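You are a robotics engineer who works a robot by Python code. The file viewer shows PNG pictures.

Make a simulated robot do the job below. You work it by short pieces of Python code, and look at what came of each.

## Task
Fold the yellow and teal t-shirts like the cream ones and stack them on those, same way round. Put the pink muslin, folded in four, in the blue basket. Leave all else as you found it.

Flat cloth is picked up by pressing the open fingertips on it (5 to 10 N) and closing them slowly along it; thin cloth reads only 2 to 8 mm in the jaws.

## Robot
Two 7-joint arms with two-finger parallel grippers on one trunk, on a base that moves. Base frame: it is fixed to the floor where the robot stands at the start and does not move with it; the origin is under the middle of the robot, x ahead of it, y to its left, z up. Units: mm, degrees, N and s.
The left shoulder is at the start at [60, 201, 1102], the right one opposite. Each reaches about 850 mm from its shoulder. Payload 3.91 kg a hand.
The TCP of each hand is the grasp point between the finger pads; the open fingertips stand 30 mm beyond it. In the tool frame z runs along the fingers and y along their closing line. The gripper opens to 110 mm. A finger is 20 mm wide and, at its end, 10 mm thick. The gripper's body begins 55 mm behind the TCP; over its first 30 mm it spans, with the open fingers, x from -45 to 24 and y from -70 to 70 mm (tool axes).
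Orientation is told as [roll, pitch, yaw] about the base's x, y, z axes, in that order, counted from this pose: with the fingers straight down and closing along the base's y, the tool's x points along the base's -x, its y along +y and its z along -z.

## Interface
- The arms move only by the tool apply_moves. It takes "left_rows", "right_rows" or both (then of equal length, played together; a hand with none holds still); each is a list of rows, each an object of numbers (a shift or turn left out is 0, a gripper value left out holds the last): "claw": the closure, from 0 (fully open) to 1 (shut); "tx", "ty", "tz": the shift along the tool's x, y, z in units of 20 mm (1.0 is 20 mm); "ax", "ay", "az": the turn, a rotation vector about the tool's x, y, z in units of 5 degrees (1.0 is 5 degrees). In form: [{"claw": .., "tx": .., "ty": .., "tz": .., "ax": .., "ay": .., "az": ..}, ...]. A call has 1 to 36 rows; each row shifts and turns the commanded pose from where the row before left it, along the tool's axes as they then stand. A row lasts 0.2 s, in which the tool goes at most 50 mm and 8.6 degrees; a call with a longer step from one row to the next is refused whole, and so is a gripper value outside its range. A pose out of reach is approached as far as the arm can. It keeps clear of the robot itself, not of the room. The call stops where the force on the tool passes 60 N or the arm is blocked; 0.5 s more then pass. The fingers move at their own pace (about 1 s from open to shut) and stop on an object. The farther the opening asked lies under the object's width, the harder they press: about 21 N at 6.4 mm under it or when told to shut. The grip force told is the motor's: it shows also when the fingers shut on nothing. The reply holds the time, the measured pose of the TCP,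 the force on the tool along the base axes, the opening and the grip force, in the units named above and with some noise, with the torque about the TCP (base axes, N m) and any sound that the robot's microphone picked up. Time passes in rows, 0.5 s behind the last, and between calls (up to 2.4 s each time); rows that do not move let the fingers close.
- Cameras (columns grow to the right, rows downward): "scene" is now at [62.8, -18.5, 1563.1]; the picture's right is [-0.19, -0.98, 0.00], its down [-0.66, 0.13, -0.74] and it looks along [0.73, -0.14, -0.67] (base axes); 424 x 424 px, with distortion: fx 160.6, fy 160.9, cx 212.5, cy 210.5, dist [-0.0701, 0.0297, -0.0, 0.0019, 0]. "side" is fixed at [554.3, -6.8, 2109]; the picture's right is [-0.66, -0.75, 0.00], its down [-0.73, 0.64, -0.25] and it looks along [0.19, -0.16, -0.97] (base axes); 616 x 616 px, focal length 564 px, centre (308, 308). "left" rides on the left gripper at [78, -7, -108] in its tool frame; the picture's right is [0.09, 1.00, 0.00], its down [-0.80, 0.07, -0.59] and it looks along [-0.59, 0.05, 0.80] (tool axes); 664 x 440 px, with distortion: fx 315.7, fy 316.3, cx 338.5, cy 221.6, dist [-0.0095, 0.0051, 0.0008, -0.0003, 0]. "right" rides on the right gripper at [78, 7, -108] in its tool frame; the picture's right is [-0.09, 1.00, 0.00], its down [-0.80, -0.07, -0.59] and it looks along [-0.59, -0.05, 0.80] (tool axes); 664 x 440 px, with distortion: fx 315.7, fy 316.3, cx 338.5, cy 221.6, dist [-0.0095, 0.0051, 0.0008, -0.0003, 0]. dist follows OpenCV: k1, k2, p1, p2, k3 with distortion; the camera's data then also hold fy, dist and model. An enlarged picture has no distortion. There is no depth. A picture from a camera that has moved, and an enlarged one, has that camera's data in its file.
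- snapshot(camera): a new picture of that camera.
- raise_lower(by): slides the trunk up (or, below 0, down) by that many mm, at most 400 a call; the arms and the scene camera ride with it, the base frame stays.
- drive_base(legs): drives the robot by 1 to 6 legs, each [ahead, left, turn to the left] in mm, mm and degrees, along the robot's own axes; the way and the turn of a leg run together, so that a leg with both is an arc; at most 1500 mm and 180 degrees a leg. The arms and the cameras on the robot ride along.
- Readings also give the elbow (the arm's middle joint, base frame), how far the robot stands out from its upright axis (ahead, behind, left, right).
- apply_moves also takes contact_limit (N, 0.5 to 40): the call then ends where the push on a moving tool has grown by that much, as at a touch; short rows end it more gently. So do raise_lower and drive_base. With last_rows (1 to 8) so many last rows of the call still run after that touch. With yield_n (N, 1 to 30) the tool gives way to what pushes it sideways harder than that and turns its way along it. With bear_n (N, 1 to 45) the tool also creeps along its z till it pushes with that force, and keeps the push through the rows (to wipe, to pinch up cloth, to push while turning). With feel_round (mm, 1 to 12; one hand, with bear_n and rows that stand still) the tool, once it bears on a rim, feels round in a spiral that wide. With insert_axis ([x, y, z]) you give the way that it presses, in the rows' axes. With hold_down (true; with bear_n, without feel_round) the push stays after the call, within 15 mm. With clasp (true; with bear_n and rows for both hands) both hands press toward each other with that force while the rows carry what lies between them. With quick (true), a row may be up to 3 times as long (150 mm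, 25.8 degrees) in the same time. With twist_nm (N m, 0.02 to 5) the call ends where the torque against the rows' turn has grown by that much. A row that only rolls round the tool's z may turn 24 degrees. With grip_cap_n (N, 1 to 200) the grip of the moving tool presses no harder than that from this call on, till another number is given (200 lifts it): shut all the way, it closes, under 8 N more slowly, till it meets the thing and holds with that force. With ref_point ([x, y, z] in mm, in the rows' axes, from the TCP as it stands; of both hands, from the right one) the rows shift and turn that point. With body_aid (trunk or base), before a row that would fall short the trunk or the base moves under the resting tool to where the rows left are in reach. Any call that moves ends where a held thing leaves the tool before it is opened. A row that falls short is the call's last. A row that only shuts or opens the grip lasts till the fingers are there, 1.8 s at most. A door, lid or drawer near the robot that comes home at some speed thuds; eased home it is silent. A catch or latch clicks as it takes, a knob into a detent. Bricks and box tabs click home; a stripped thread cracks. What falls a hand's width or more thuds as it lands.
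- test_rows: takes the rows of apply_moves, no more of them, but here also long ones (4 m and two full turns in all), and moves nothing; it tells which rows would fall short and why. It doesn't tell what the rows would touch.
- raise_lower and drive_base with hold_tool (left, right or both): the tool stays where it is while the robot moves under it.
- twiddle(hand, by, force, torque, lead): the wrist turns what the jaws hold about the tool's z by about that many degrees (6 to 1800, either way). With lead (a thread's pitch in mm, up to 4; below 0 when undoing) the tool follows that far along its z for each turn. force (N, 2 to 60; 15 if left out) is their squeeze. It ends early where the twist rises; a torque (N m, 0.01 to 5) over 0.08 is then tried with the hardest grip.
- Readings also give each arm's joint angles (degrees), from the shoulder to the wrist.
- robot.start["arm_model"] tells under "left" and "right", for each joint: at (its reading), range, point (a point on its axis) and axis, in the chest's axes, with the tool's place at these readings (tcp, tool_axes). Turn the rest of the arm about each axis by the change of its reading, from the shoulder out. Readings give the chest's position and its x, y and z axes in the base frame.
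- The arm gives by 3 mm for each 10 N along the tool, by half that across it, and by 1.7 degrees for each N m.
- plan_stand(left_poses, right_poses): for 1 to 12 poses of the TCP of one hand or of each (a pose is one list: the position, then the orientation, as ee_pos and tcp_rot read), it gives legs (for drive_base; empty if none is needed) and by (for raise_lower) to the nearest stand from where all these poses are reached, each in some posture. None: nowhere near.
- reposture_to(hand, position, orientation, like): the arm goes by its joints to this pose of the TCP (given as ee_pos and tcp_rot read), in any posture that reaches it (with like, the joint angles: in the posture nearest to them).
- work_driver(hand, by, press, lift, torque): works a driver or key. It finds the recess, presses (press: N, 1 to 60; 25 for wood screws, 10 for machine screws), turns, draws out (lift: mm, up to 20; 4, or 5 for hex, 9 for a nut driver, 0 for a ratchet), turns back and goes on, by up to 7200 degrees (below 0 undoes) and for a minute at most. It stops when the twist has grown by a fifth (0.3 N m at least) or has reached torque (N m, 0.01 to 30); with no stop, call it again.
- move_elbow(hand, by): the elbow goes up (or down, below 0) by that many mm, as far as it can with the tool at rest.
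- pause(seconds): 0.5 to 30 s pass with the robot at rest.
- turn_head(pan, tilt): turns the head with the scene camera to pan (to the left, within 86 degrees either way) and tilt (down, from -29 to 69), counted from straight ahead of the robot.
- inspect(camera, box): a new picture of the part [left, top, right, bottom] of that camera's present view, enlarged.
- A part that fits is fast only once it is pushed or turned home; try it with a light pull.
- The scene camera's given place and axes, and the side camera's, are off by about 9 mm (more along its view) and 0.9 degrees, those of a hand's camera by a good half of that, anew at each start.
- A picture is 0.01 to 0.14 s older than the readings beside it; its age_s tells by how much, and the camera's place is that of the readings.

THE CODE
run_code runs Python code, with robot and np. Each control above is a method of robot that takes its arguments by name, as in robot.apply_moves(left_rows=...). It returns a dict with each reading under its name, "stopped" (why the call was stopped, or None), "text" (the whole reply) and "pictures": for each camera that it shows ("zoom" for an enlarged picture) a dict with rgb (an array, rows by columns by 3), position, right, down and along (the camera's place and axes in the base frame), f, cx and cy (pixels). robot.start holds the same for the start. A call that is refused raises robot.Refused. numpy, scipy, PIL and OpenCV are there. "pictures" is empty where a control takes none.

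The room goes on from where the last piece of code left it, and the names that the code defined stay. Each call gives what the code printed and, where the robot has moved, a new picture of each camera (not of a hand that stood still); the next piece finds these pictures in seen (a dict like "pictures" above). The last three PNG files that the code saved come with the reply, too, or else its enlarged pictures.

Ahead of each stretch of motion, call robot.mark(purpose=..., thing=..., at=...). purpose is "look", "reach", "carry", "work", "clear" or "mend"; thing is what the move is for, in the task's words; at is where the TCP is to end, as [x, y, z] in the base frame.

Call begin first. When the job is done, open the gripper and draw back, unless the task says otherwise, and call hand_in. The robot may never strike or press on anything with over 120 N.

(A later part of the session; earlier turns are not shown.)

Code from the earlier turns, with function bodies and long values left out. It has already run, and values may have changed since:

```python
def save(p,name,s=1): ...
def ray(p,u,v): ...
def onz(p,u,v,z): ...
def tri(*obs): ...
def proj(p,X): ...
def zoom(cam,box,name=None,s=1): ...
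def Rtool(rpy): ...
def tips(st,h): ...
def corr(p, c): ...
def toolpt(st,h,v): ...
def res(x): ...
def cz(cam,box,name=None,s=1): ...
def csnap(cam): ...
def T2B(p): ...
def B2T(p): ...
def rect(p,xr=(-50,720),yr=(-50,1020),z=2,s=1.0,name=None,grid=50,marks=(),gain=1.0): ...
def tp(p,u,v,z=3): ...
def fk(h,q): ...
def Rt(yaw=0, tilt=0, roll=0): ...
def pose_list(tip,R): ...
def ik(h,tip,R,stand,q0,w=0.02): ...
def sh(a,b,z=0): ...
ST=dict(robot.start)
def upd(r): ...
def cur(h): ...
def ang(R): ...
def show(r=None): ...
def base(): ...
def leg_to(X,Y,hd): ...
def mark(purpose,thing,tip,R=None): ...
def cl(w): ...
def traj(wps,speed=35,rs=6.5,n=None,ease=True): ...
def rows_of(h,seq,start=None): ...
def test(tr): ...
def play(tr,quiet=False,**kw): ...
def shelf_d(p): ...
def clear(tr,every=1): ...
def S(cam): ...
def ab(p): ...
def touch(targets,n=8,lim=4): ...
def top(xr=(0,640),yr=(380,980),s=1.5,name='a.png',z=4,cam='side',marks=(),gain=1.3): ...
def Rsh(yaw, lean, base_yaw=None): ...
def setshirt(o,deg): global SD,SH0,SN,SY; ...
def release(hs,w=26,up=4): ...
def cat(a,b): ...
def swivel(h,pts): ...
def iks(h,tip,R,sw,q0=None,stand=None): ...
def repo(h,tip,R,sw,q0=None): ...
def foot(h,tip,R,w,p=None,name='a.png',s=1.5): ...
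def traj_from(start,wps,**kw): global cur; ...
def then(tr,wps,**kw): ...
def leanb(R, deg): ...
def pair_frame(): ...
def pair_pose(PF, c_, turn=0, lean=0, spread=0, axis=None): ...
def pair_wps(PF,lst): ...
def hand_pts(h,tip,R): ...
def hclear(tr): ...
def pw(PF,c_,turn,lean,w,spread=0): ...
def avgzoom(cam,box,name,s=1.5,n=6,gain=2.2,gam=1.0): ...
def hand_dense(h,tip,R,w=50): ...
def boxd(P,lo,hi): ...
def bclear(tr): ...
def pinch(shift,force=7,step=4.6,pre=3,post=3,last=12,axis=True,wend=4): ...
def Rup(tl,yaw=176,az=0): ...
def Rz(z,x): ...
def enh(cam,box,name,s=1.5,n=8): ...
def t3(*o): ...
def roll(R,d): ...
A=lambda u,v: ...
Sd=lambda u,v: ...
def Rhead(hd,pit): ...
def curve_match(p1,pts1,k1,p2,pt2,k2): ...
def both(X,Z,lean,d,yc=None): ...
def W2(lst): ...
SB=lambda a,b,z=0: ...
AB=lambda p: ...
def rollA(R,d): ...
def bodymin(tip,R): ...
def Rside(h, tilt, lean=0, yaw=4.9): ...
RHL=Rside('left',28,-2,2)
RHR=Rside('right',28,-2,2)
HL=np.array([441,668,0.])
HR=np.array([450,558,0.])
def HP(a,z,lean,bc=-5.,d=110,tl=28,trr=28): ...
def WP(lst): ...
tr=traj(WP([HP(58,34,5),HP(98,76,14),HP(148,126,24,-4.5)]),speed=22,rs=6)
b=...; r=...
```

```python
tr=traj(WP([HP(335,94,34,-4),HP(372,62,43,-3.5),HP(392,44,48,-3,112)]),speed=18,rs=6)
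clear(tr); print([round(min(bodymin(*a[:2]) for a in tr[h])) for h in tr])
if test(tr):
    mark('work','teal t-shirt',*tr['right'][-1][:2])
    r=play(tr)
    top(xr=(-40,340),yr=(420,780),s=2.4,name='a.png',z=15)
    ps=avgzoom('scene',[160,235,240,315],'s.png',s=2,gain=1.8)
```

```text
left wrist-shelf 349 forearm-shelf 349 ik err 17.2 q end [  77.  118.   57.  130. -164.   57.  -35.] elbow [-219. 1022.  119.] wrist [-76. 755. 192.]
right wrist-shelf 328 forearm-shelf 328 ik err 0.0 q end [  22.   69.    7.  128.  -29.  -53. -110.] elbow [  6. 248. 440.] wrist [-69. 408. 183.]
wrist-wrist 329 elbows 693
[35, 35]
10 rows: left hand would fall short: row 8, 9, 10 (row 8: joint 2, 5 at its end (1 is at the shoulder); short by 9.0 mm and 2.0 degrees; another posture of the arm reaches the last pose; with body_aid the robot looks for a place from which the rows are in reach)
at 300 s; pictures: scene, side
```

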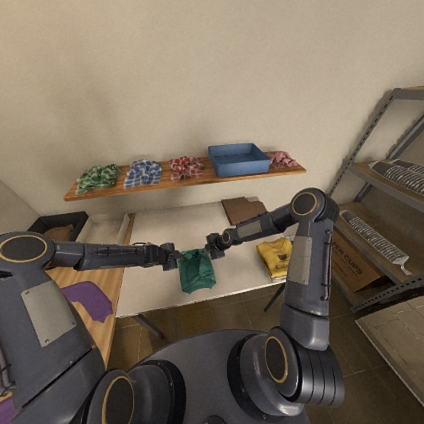

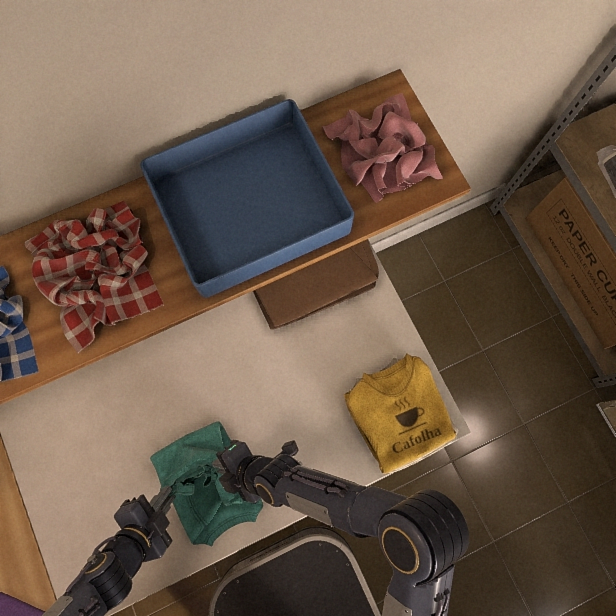

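```python
opts={'lean30':[HP(335,94,27,-4),HP(372,62,29,-3.5),HP(392,44,30,-3,112)],
'tilt44':[HP(315,110,22,-4,tl=42),HP(345,86,30,-4,tl=46),HP(372,62,39,-3.5,tl=42),HP(392,44,45,-3,112,tl=34)],
'tilt48':[HP(315,110,18,-4,tl=44),HP(345,86,26,-4,tl=50),HP(372,62,36,-3.5,tl=44),HP(392,44,45,-3,112,tl=34)]}
TRS={}
for k,v in opts.items():
    print('--',k); t_=traj(WP(v),speed=18,rs=6); TRS[k]=t_
    clear(t_); print([round(min(bodymin(*a[:2]) for a in t_[h])) for h in t_]); test(t_)
```

```text
-- lean30
left wrist-shelf 347 forearm-shelf 347 ik err 0.0 q end [  40.   79.   40.  128. -158.   45.   26.] elbow [ -30. 1024.  358.] wrist [-43. 743. 224.]
right wrist-shelf 325 forearm-shelf 325 ik err 0.0 q end [  17.   60.   10.  124.  -21.  -26. -100.] elbow [ -7. 260. 496.] wrist [-18. 411. 224.]
wrist-wrist 329 elbows 687
[64, 64]
10 rows: every row is in reach
-- tilt44
left wrist-shelf 342 forearm-shelf 342 ik err 0.0 q end [  80.  118.   55.  129. -164.   51.  -35.] elbow [-233. 1026.  118.] wrist [-79. 762. 182.]
right wrist-shelf 321 forearm-shelf 321 ik err 0.0 q end [  21.   67.    7.  128.  -27.  -49. -108.] elbow [  5. 251. 452.] wrist [-61. 408. 191.]
wrist-wrist 335 elbows 684
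[35, 40]
11 rows: every row is in reach
-- tilt48
left wrist-shelf 340 forearm-shelf 340 ik err 0.0 q end [  80.  118.   55.  129. -164.   51.  -35.] elbow [-233. 1026.  118.] wrist [-79. 762. 182.]
right wrist-shelf 319 forearm-shelf 319 ik err 0.0 q end [  21.   67.    7.  128.  -27.  -49. -108.] elbow [  5. 251. 452.] wrist [-61. 408. 191.]
wrist-wrist 335 elbows 679
[35, 40]
12 rows: every row is in reach
at 300 s; pictures: scene, side
```

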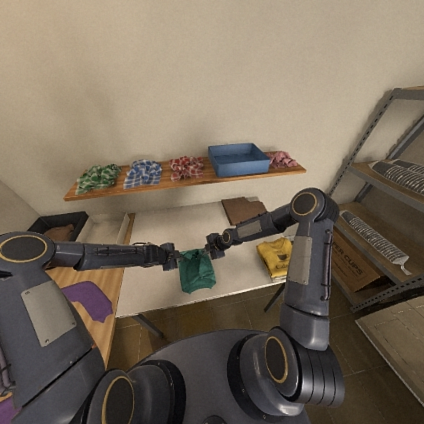

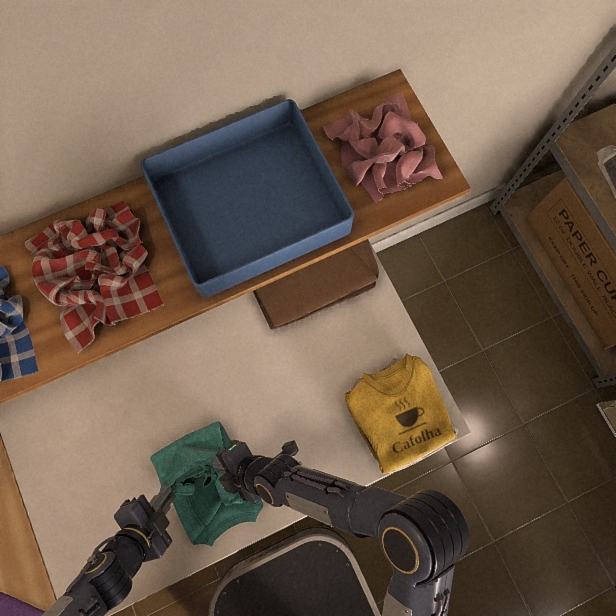

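```python
tr=TRS['lean30']
mark('work','teal t-shirt',*tr['right'][-1][:2])
r=play(tr)
top(xr=(-40,340),yr=(420,780),s=2.4,name='a.png',z=15)
ps=avgzoom('scene',[160,235,240,315],'s.png',s=2,gain=1.8)
```

```text
t 302.1 stopped None []
  left tip [ 68.2 640.9  44. ] ytr [-100.7   24.    33.3] F [ 0.6 -0.2 -0.4] w 6.6 g 3.6 elb [ -30. 1024.  359.] q [  39.   78.   40.  128. -159.   46.   26.]
  right tip [ 77.9 528.9  43.7] ytr [108.9  23.9 -33.1] F [ 0.2 -0.  -1. ] w 3.9 g 19.2 elb [ -8. 264. 499.] q [ 17.  60.   9. 125. -22. -27. -98.]
at 302 s; pictures: scene, right, left, side, a.png, s.png
```

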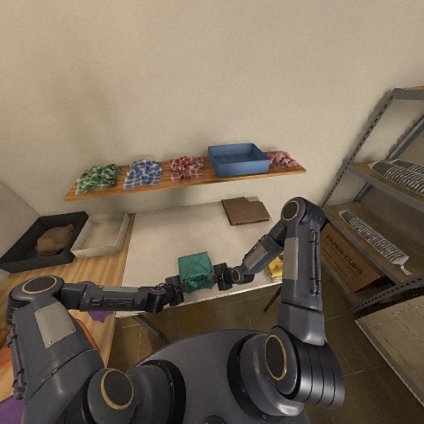

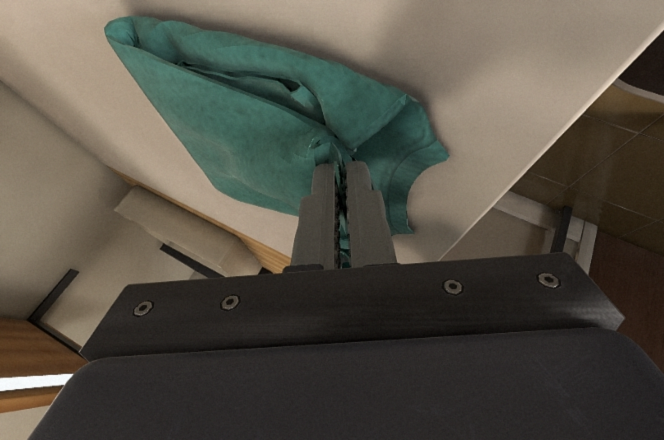

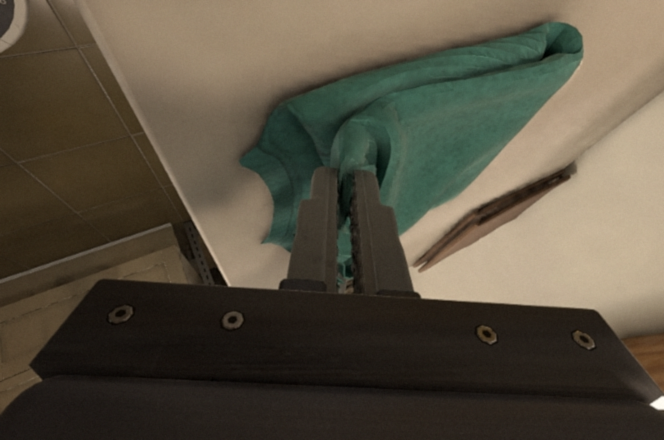

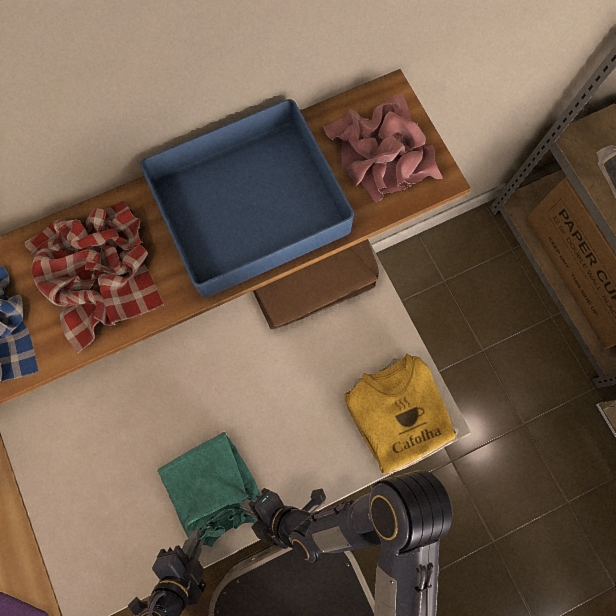

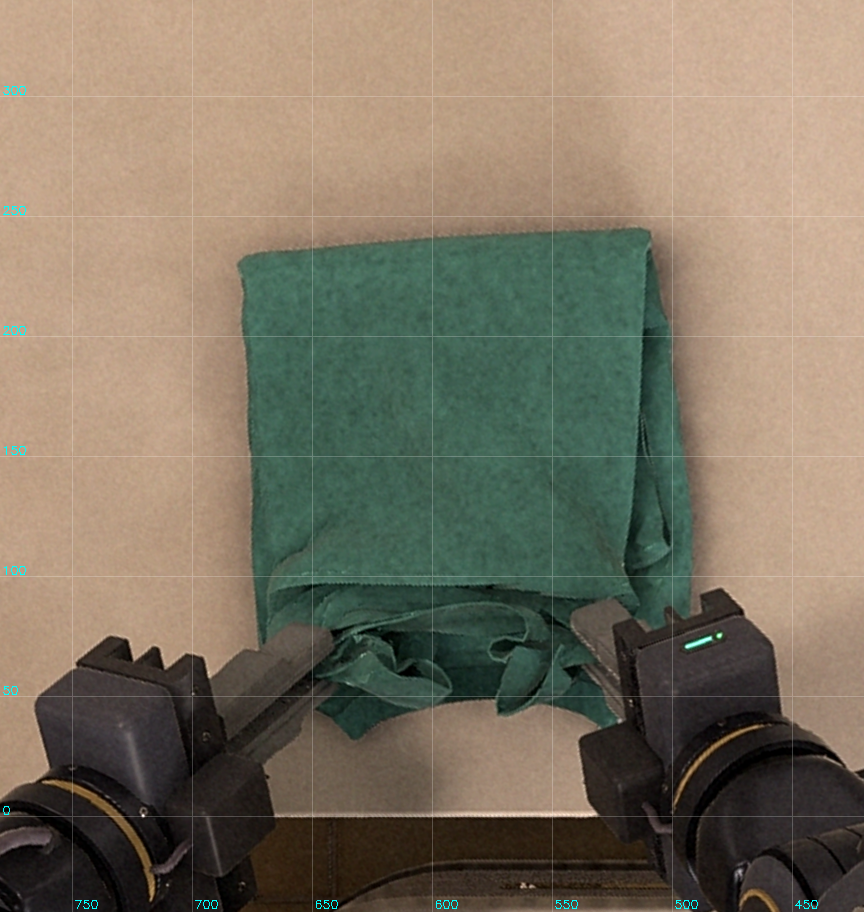

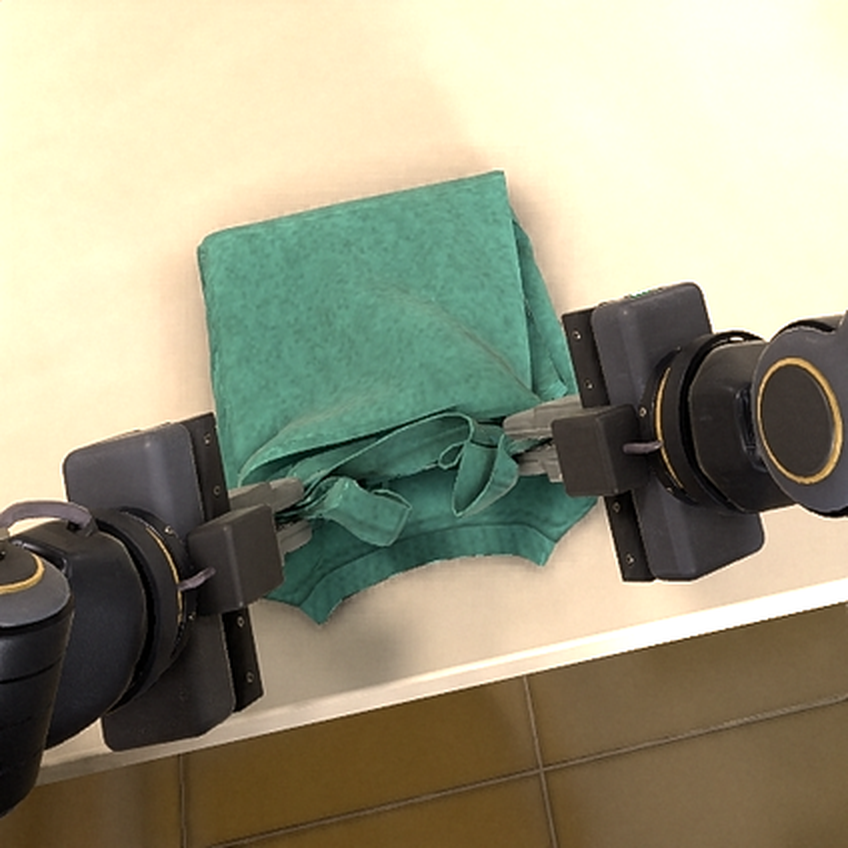

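```python
tr=traj(WP([{h:(*HP(395,44,30,-3,112)[h],22) for h in('left','right')}]),n=3)
tr=then(tr,WP([{h:(*HP(412,58,28,-3,120)[h],28) for h in('left','right')},{h:(*HP(400,90,22,-3,150)[h],40) for h in('left','right')}]),speed=16)
clear(tr)
if test(tr):
    mark('clear','teal t-shirt',*tr['right'][-1][:2])
    r=play(tr)
    top(xr=(-40,340),yr=(420,780),s=2.4,name='a.png',z=15)
    ps=avgzoom('scene',[160,235,240,315],'s.png',s=2,gain=1.8)
```

```text
left wrist-shelf 451 forearm-shelf 450 ik err 0.0 q end [  36.   62.   42.  130. -137.   33.   23.] elbow [ -44. 1023.  454.] wrist [-27. 763. 282.]
right wrist-shelf 423 forearm-shelf 423 ik err 0.0 q end [ 20.  48.  15. 125. -21.  -8. -93.] elbow [-50. 242. 550.] wrist [  1. 394. 282.]
wrist-wrist 333 elbows 773
9 rows: every row is in reach
t 304.5 stopped None []
  left tip [ 58.  658.3  89.7] ytr [-97.5  25.5  24.6] F [ 0.5 -0.2 -0.4] w 40.6 g 0.0 elb [ -43. 1024.  454.] q [  36.   62.   42.  130. -137.   33.   23.]
  right tip [ 70.9 507.8  91.1] ytr [105.1  26.1 -24.5] F [ 0.3 -0.3 -1.1] w 39.8 g 0.0 elb [-53. 241. 552.] q [ 20.  48.  15. 126. -22.  -8. -92.]
at 305 s; pictures: scene, right, left, side, a.png, s.png
```

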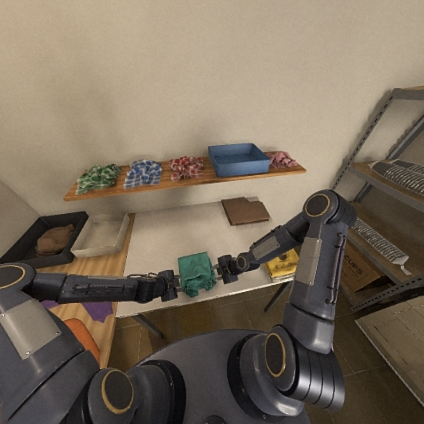

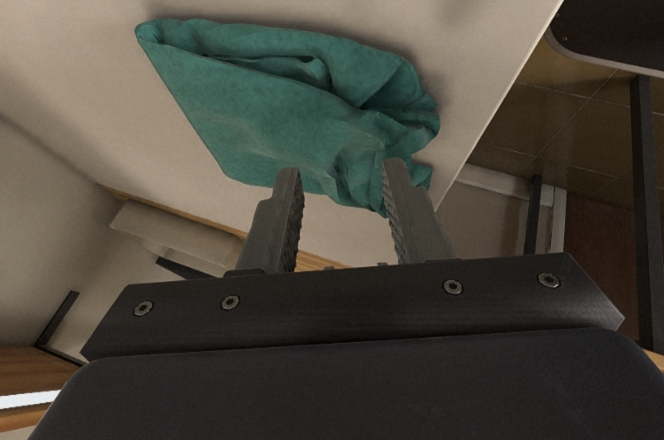

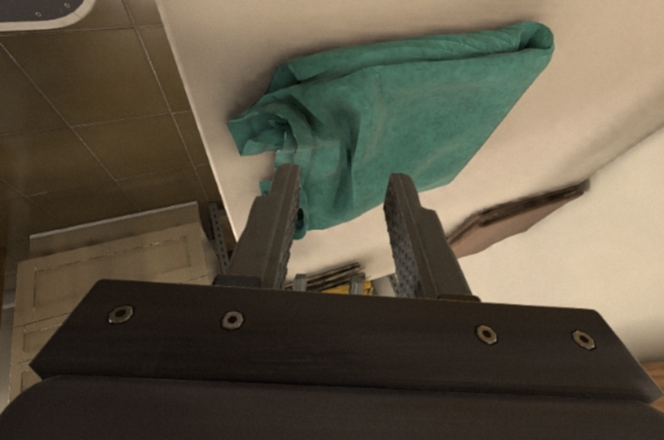

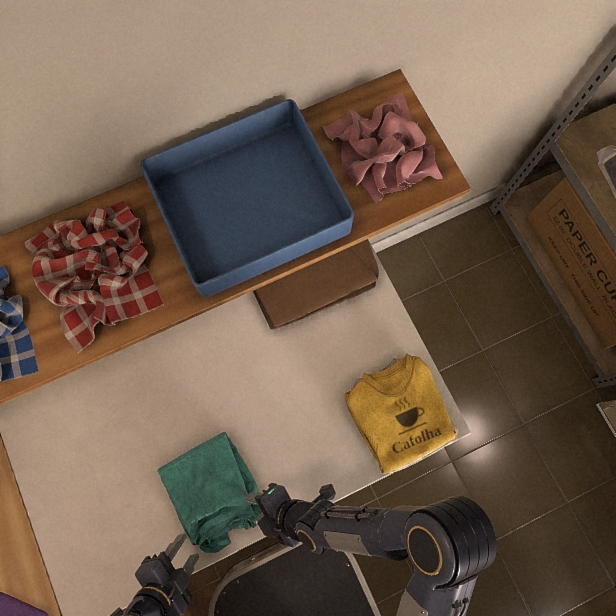

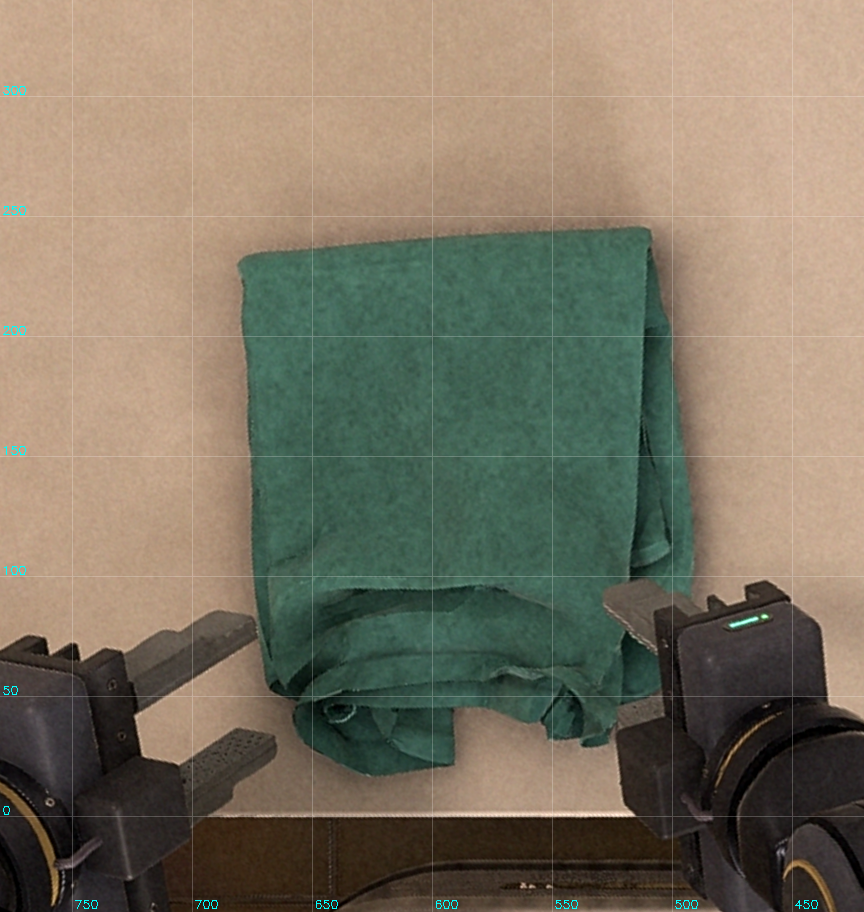

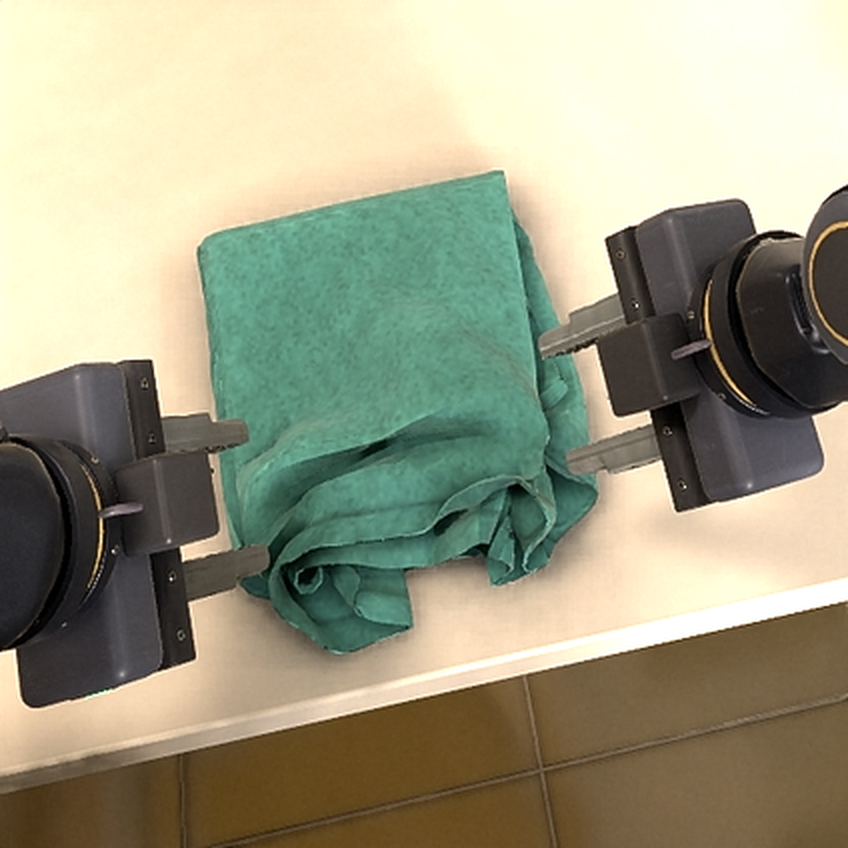

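```python
FL=np.array([212,660,0.]); FR=np.array([222,530,0.])
RFL=Rside('left',27,-3,4.5); RFR=Rside('right',27,-3,4.5)
tr=traj({'left':[(np.array([140,668,88.]),Rside('left',27,10,4.5),55),(FL+[0,5,48],RFL,55)],'right':[(np.array([150,518,88.]),Rside('right',27,10,4.5),55),(FR+[0,-5,48],RFR,55)]},speed=26,rs=6)
clear(tr)
if test(tr):
    mark('reach','teal t-shirt',FR+[0,0,14],RFR)
    r=play(tr)
    foot('left',FL+[0,0,13],RFL,55,name='fl.png'); foot('right',FR+[0,0,13],RFR,55,name='fr.png')
```

```text
left wrist-shelf 228 forearm-shelf 228 ik err 0.0 q end [ 29.  80.  51.  76. -59.  53. -53.] elbow [  5. 975. 368.] wrist [215. 772. 257.]
right wrist-shelf 204 forearm-shelf 204 ik err 0.0 q end [ 12.  71.  18.  68. -14.  49. -88.] elbow [ 26. 301. 449.] wrist [241. 419. 257.]
wrist-wrist 354 elbows 680
9 rows: every row is in reach
t 307.5 stopped None []
  left tip [213.4 664.7  48.4] ytr [-83.6  27.3  -3.6] F [ 0.7  0.1 -0.2] w 54.6 g 0.1 elb [  8. 971. 385.] q [ 27.  78.  47.  76. -54.  50. -55.]
  right tip [222.1 526.2  48.2] ytr [93.2 27.   3.1] F [-0.2 -0.1 -0.7] w 55.0 g 0.1 elb [ 25. 303. 454.] q [ 11.  70.  17.  69. -13.  48. -89.]
at 307 s; pictures: scene, right, left, side, fl.png, fr.png
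```

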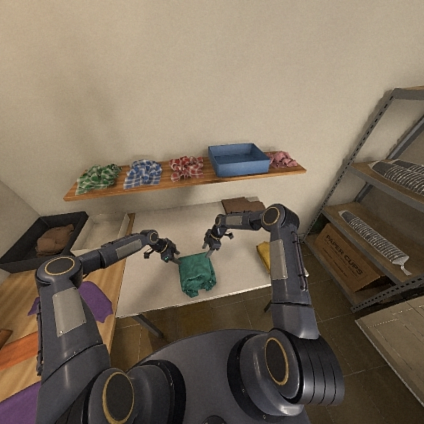

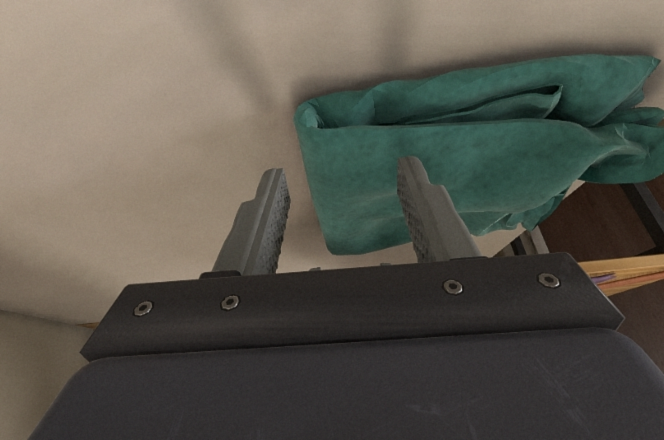

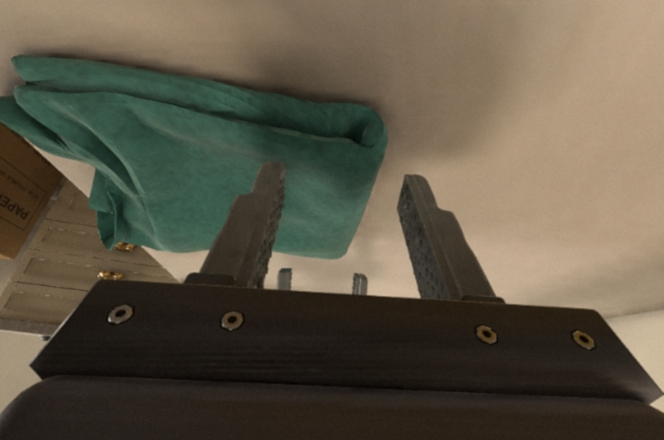

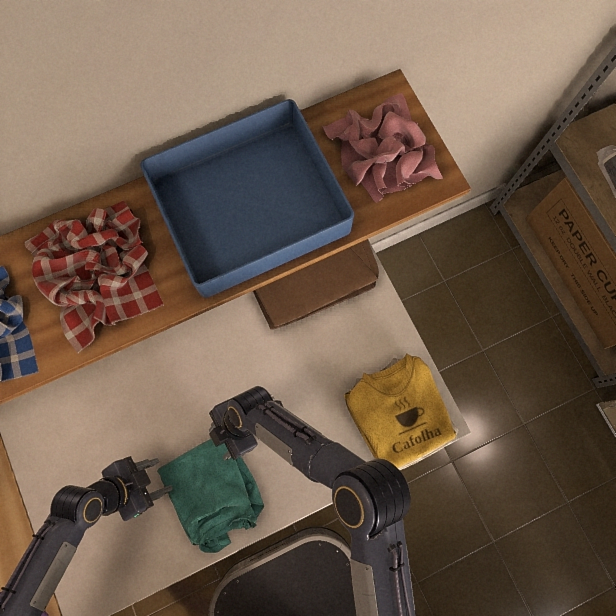

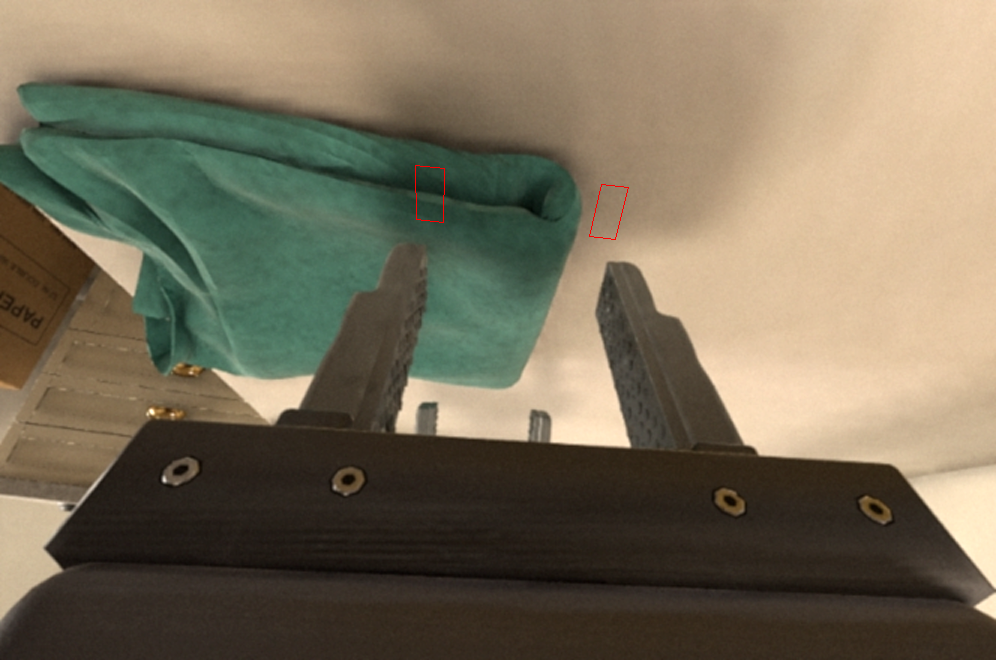

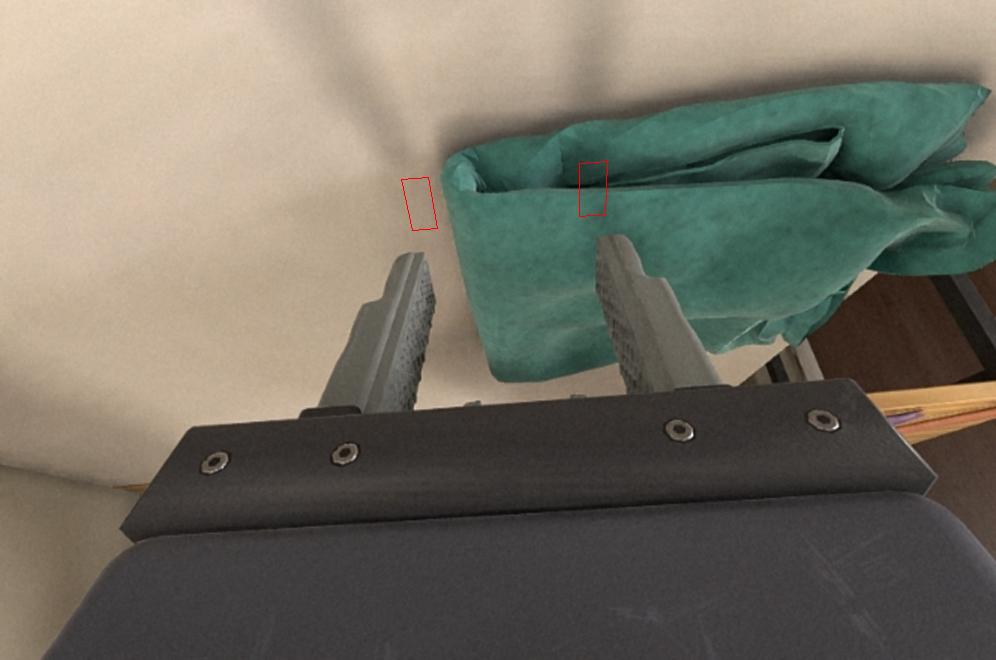

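```python
FL=np.array([212,657,0.]); FR=np.array([222,534,0.])
r=touch({'left':(FL+[0,0,10],RFL),'right':(FR+[0,0,10],RFR)},n=8,lim=4)
r=pinch({'left':-1,'right':+1},force=8,last=21,wend=12)
pl=avgzoom('left',[180,40,500,280],'l.png',s=1.4,gain=2)
pr=avgzoom('right',[180,40,500,280],'r.png',s=1.4,gain=2)
top(xr=(-40,340),yr=(420,780),s=2.2,name='a.png',z=15)
```

```text
t 309.8 stopped stopped in row 8 (left hand): the force on the tool changed by as much as was asked; the commanded pose now lies on the row's line, as far along as the tool got []
  left tip [211.7 657.3  15.3] ytr [-84.1  26.9  -3.7] F [0.7 0.4 2.8] w 54.6 g 0.1 elb [ 14. 960. 365.] q [ 26.  81.  45.  74. -55.  48. -56.]
  right tip [222.3 533.6  16.2] ytr [93.2 27.   3.3] F [0.2 0.1 1.6] w 54.6 g 0.0 elb [ 33. 310. 429.] q [ 11.  75.  17.  66. -14.  46. -89.]
t 313.5 stopped None []
  left tip [192.2 655.1  16. ] ytr [-84.1  27.2  -2.8] F [ 3.2 -1.   8.3] w 10.9 g 21.3 elb [ 10. 968. 376.] q [ 27.  79.  43.  80. -56.  43. -53.]
  right tip [202.9 532.7  15.8] ytr [93.1 26.8  3.2] F [2.1 1.2 7.4] w 8.6 g 20.4 elb [ 28. 303. 440.] q [ 12.  73.  16.  72. -14.  42. -88.]
at 314 s; pictures: scene, right, left, side, l.png, r.png, a.png
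```

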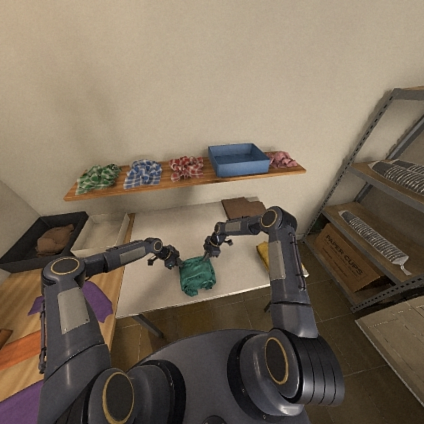

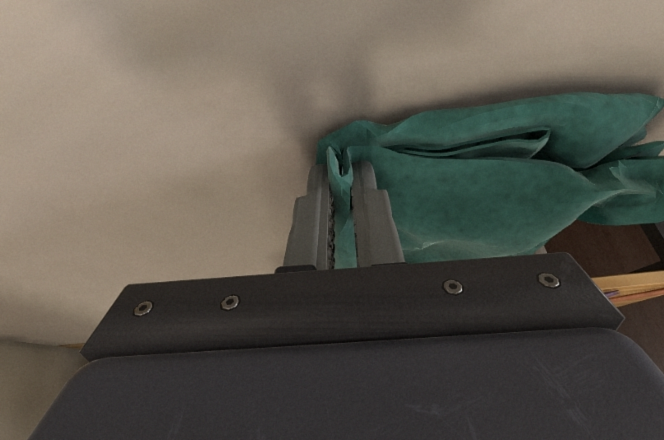

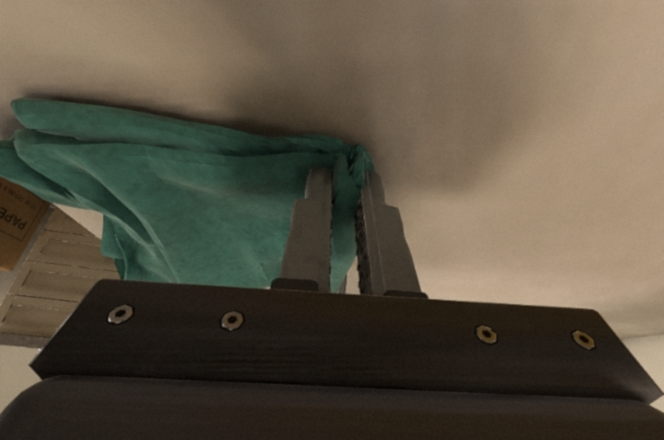

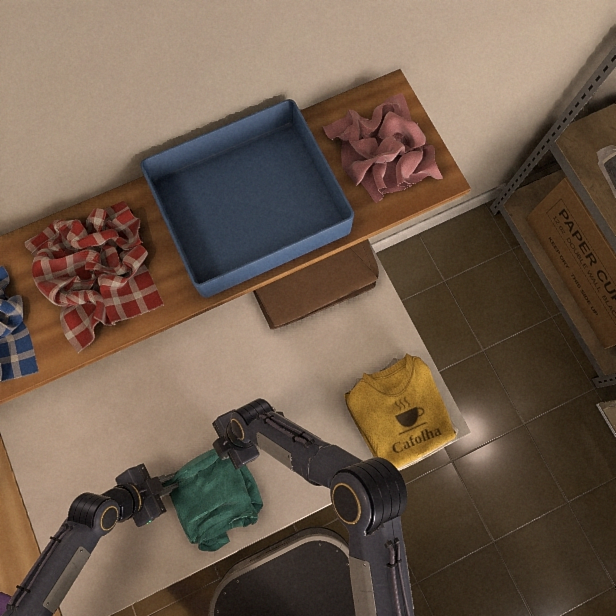

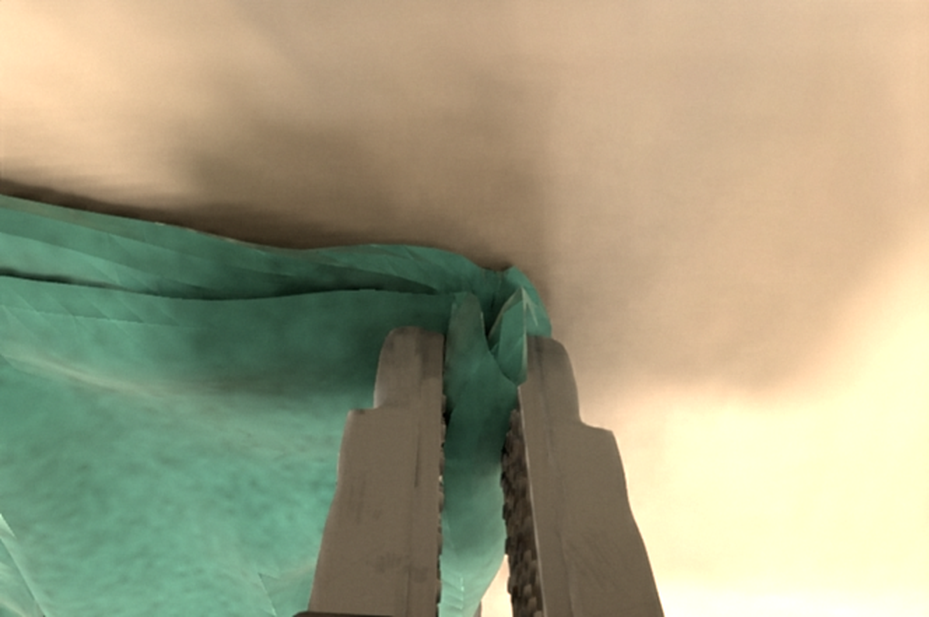

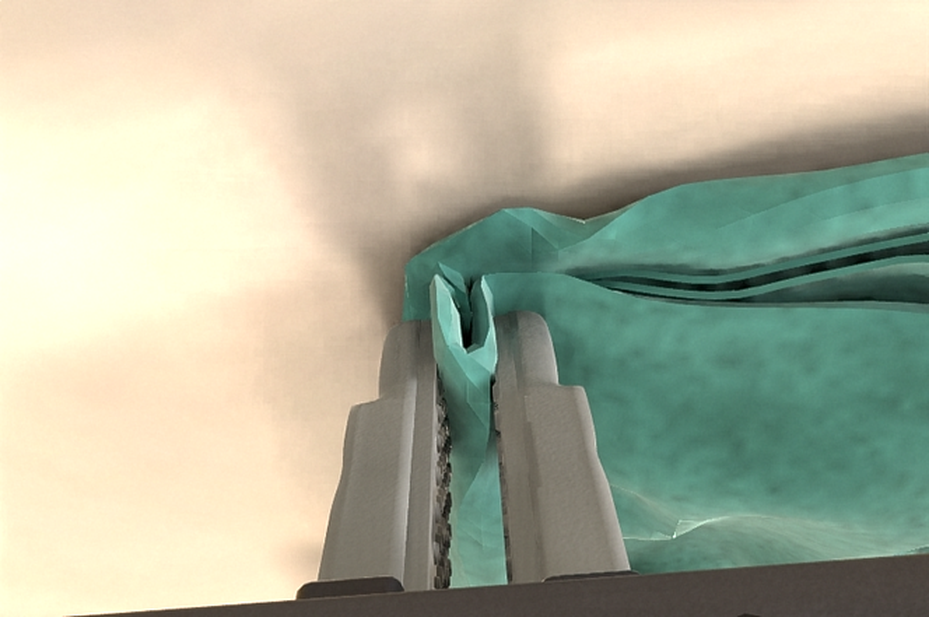

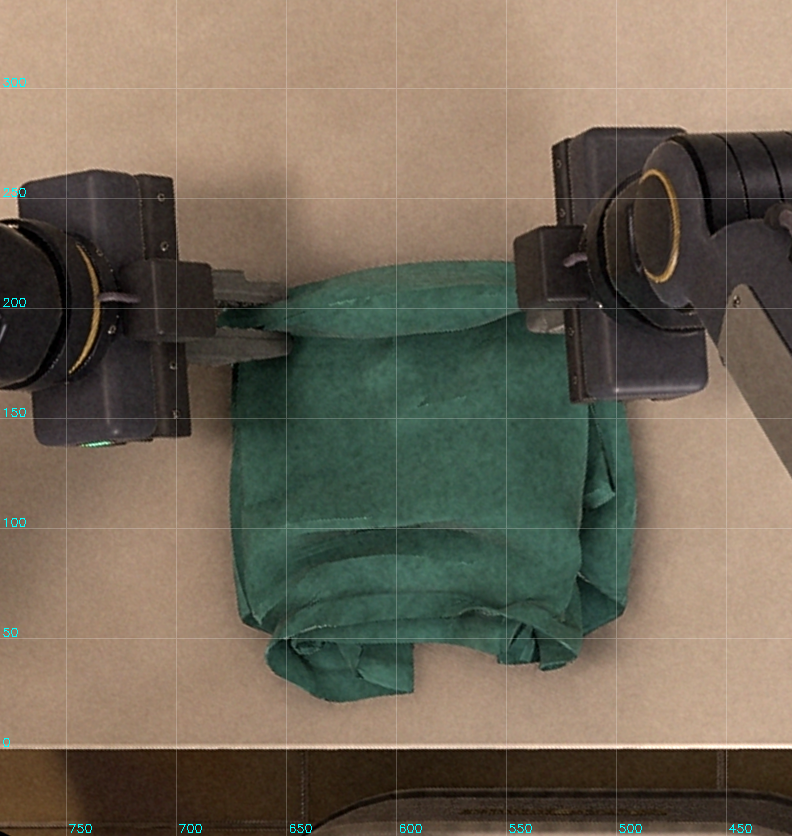

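```python
def SP(X,Y,z,lean,yaw=0.,d=123,tl=27,trr=27):
    c=np.array([X,Y,z]); e=np.array([-np.sin(np.radians(yaw)),np.cos(np.radians(yaw)),0])
    return {'left':(c+e*d/2,Rside('left',tl,lean,yaw)),'right':(c-e*d/2,Rside('right',trr,lean,yaw))}
tr=traj(WP([SP(185,593,50,2,4.7),SP(160,588,130,10,3),SP(165,570,230,18,1.5),SP(190,545,305,24,0)]),speed=26,rs=6)
clear(tr)
if test(tr):
    mark('carry','teal t-shirt',*tr['right'][-1][:2])
    r=play(tr)
    top(xr=(-40,300),yr=(-20,300),s=2.4,name='a.png',z=60)
    ps=avgzoom('scene',[160,190,260,290],'s.png',s=2,gain=1.6)
    pr=avgzoom('right',[0,0,664,440],'r.png',s=1.4,gain=1.6)
```

```text
left wrist-shelf 264 forearm-shelf 264 ik err 0.0 q end [ 20.  43.  56.  99. -58.  41. -39.] elbow [-67. 962. 572.] wrist [105. 713. 496.]
right wrist-shelf 239 forearm-shelf 239 ik err 0.0 q end [ 18.  26.  27. 101.  -9.  33. -88.] elbow [-145.  254.  638.] wrist [105. 377. 496.]
wrist-wrist 336 elbows 673
14 rows: every row is in reach
t 316.8 stopped None []
  left tip [190.1 605.1 301.3] ytr [-102.1   24.4   26.1] F [ 0.5 -0.5 -0.4] w 8.6 g 20.9 elb [-66. 962. 571.] q [ 20.  44.  56.  99. -57.  41. -39.]
  right tip [189.1 482.7 302.3] ytr [101.5  24.5 -26.2] F [-0.2  0.4 -1.5] w 8.2 g 19.7 elb [-147.  252.  637.] q [ 19.  26.  28. 102. -10.  33. -88.]
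at 318 s; pictures: scene, right, left, side, a.png, s.png, r.png
```

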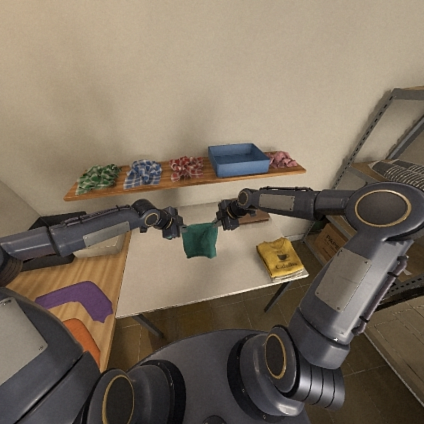

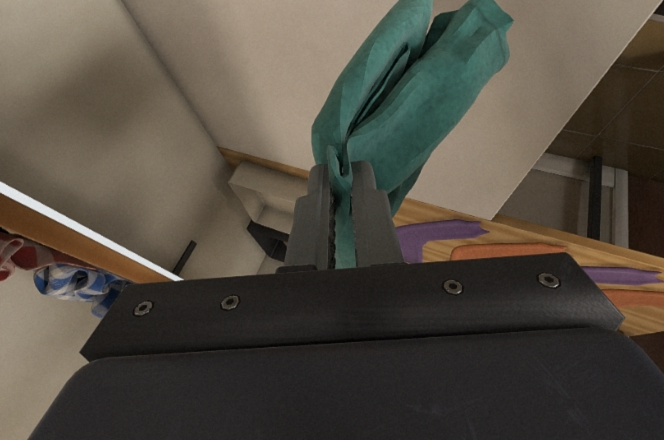

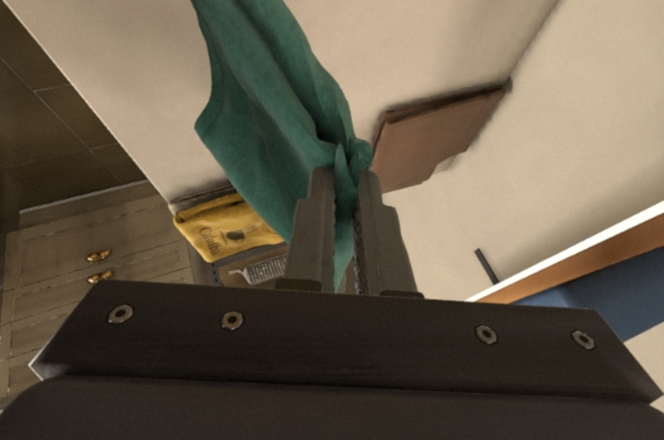

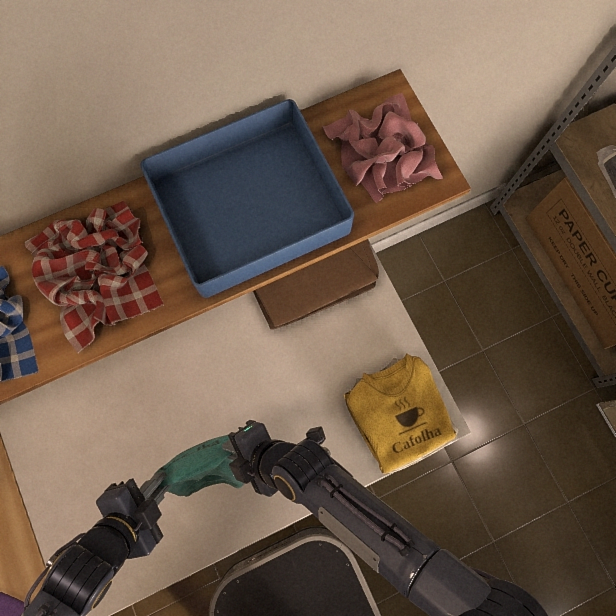

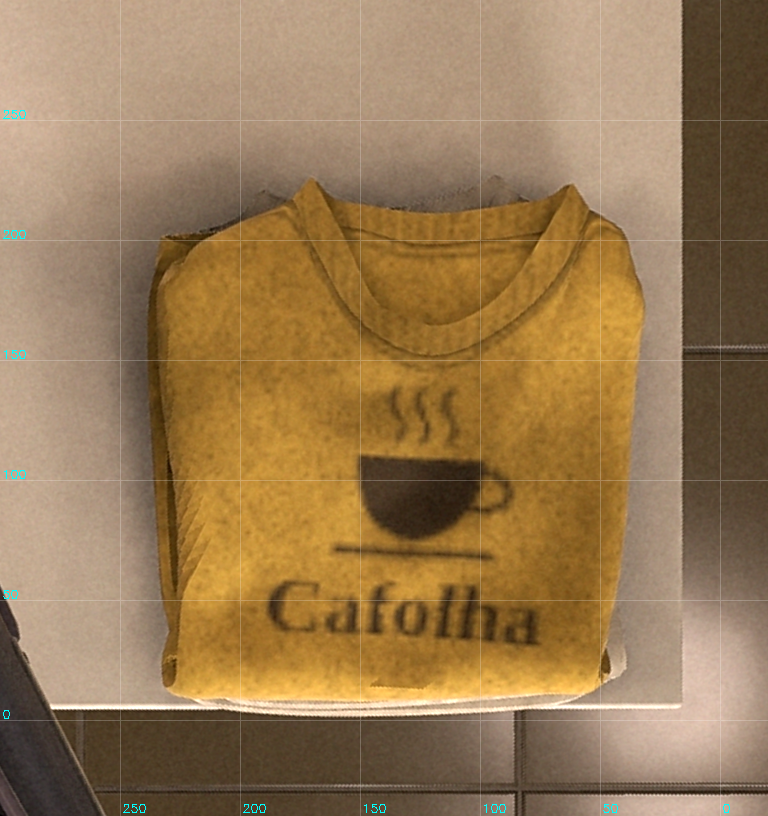

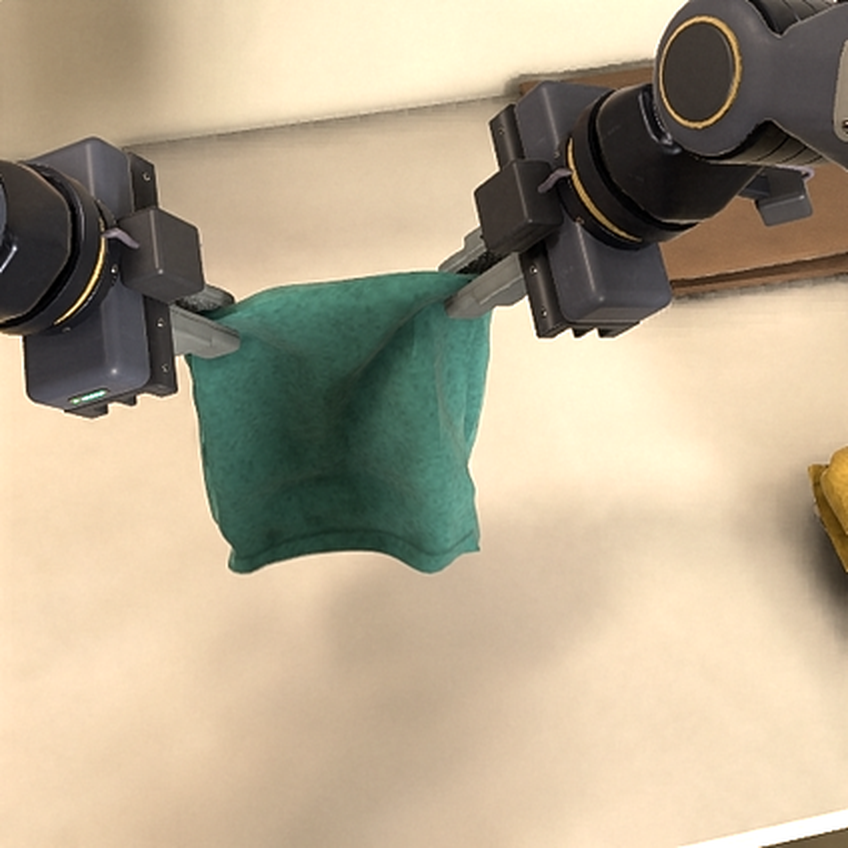

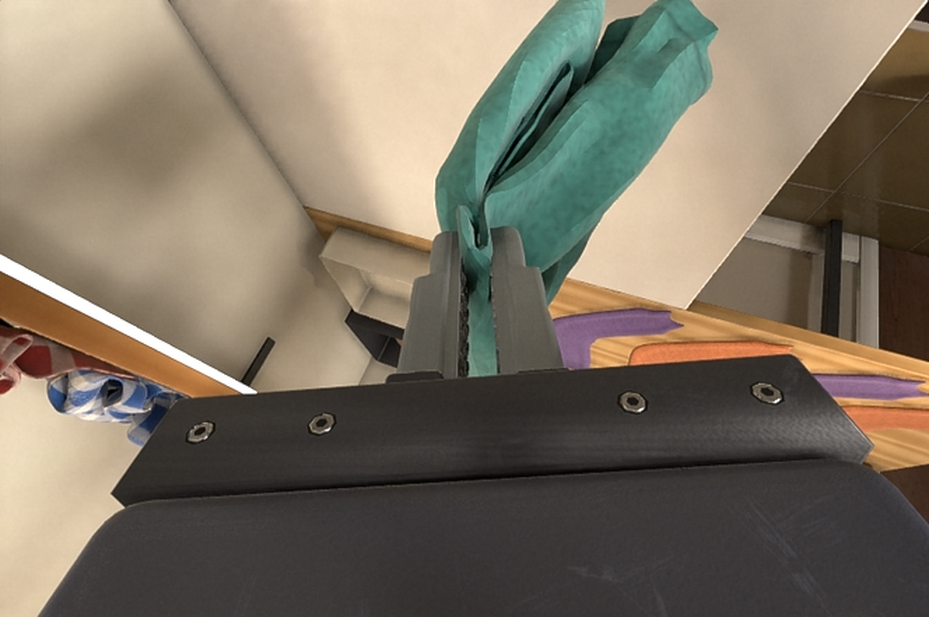

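```python
mark('carry','teal t-shirt',np.array([190,75,300.]),cur('right')[1])
r=robot.drive_base(legs=[leg_to(-360,196,0)]); upd(r); show(r); print(base())
pl=avgzoom('left',[0,0,664,440],'l.png',s=1.4,gain=1.6)
pr=avgzoom('right',[0,0,664,440],'r.png',s=1.4,gain=1.6)
pd=avgzoom('side',[320,310,500,490],'d.png',s=1.4,gain=1.6)
ps=avgzoom('scene',[160,200,260,300],'s.png',s=2,gain=1.6)
```

```text
t 321.1 stopped None []
  left tip [175.4 196.9 301.3] ytr [-101.9   24.4   26. ] F [ 0.5 -0.8 -0.5] w 8.6 g 20.9 elb [-83. 553. 571.] q [ 20.  44.  56.  99. -57.  41. -39.]
  right tip [175.   74.8 301.8] ytr [101.8  24.5 -26.2] F [-0.1  0.1 -1.6] w 8.2 g 19.6 elb [-159. -157.  637.] q [ 19.  26.  28. 102. -10.  33. -88.]
[-364.02360224  192.0552447     0.3         368.1       ]
at 323 s; pictures: scene, right, left, side, r.png, d.png, s.png
```

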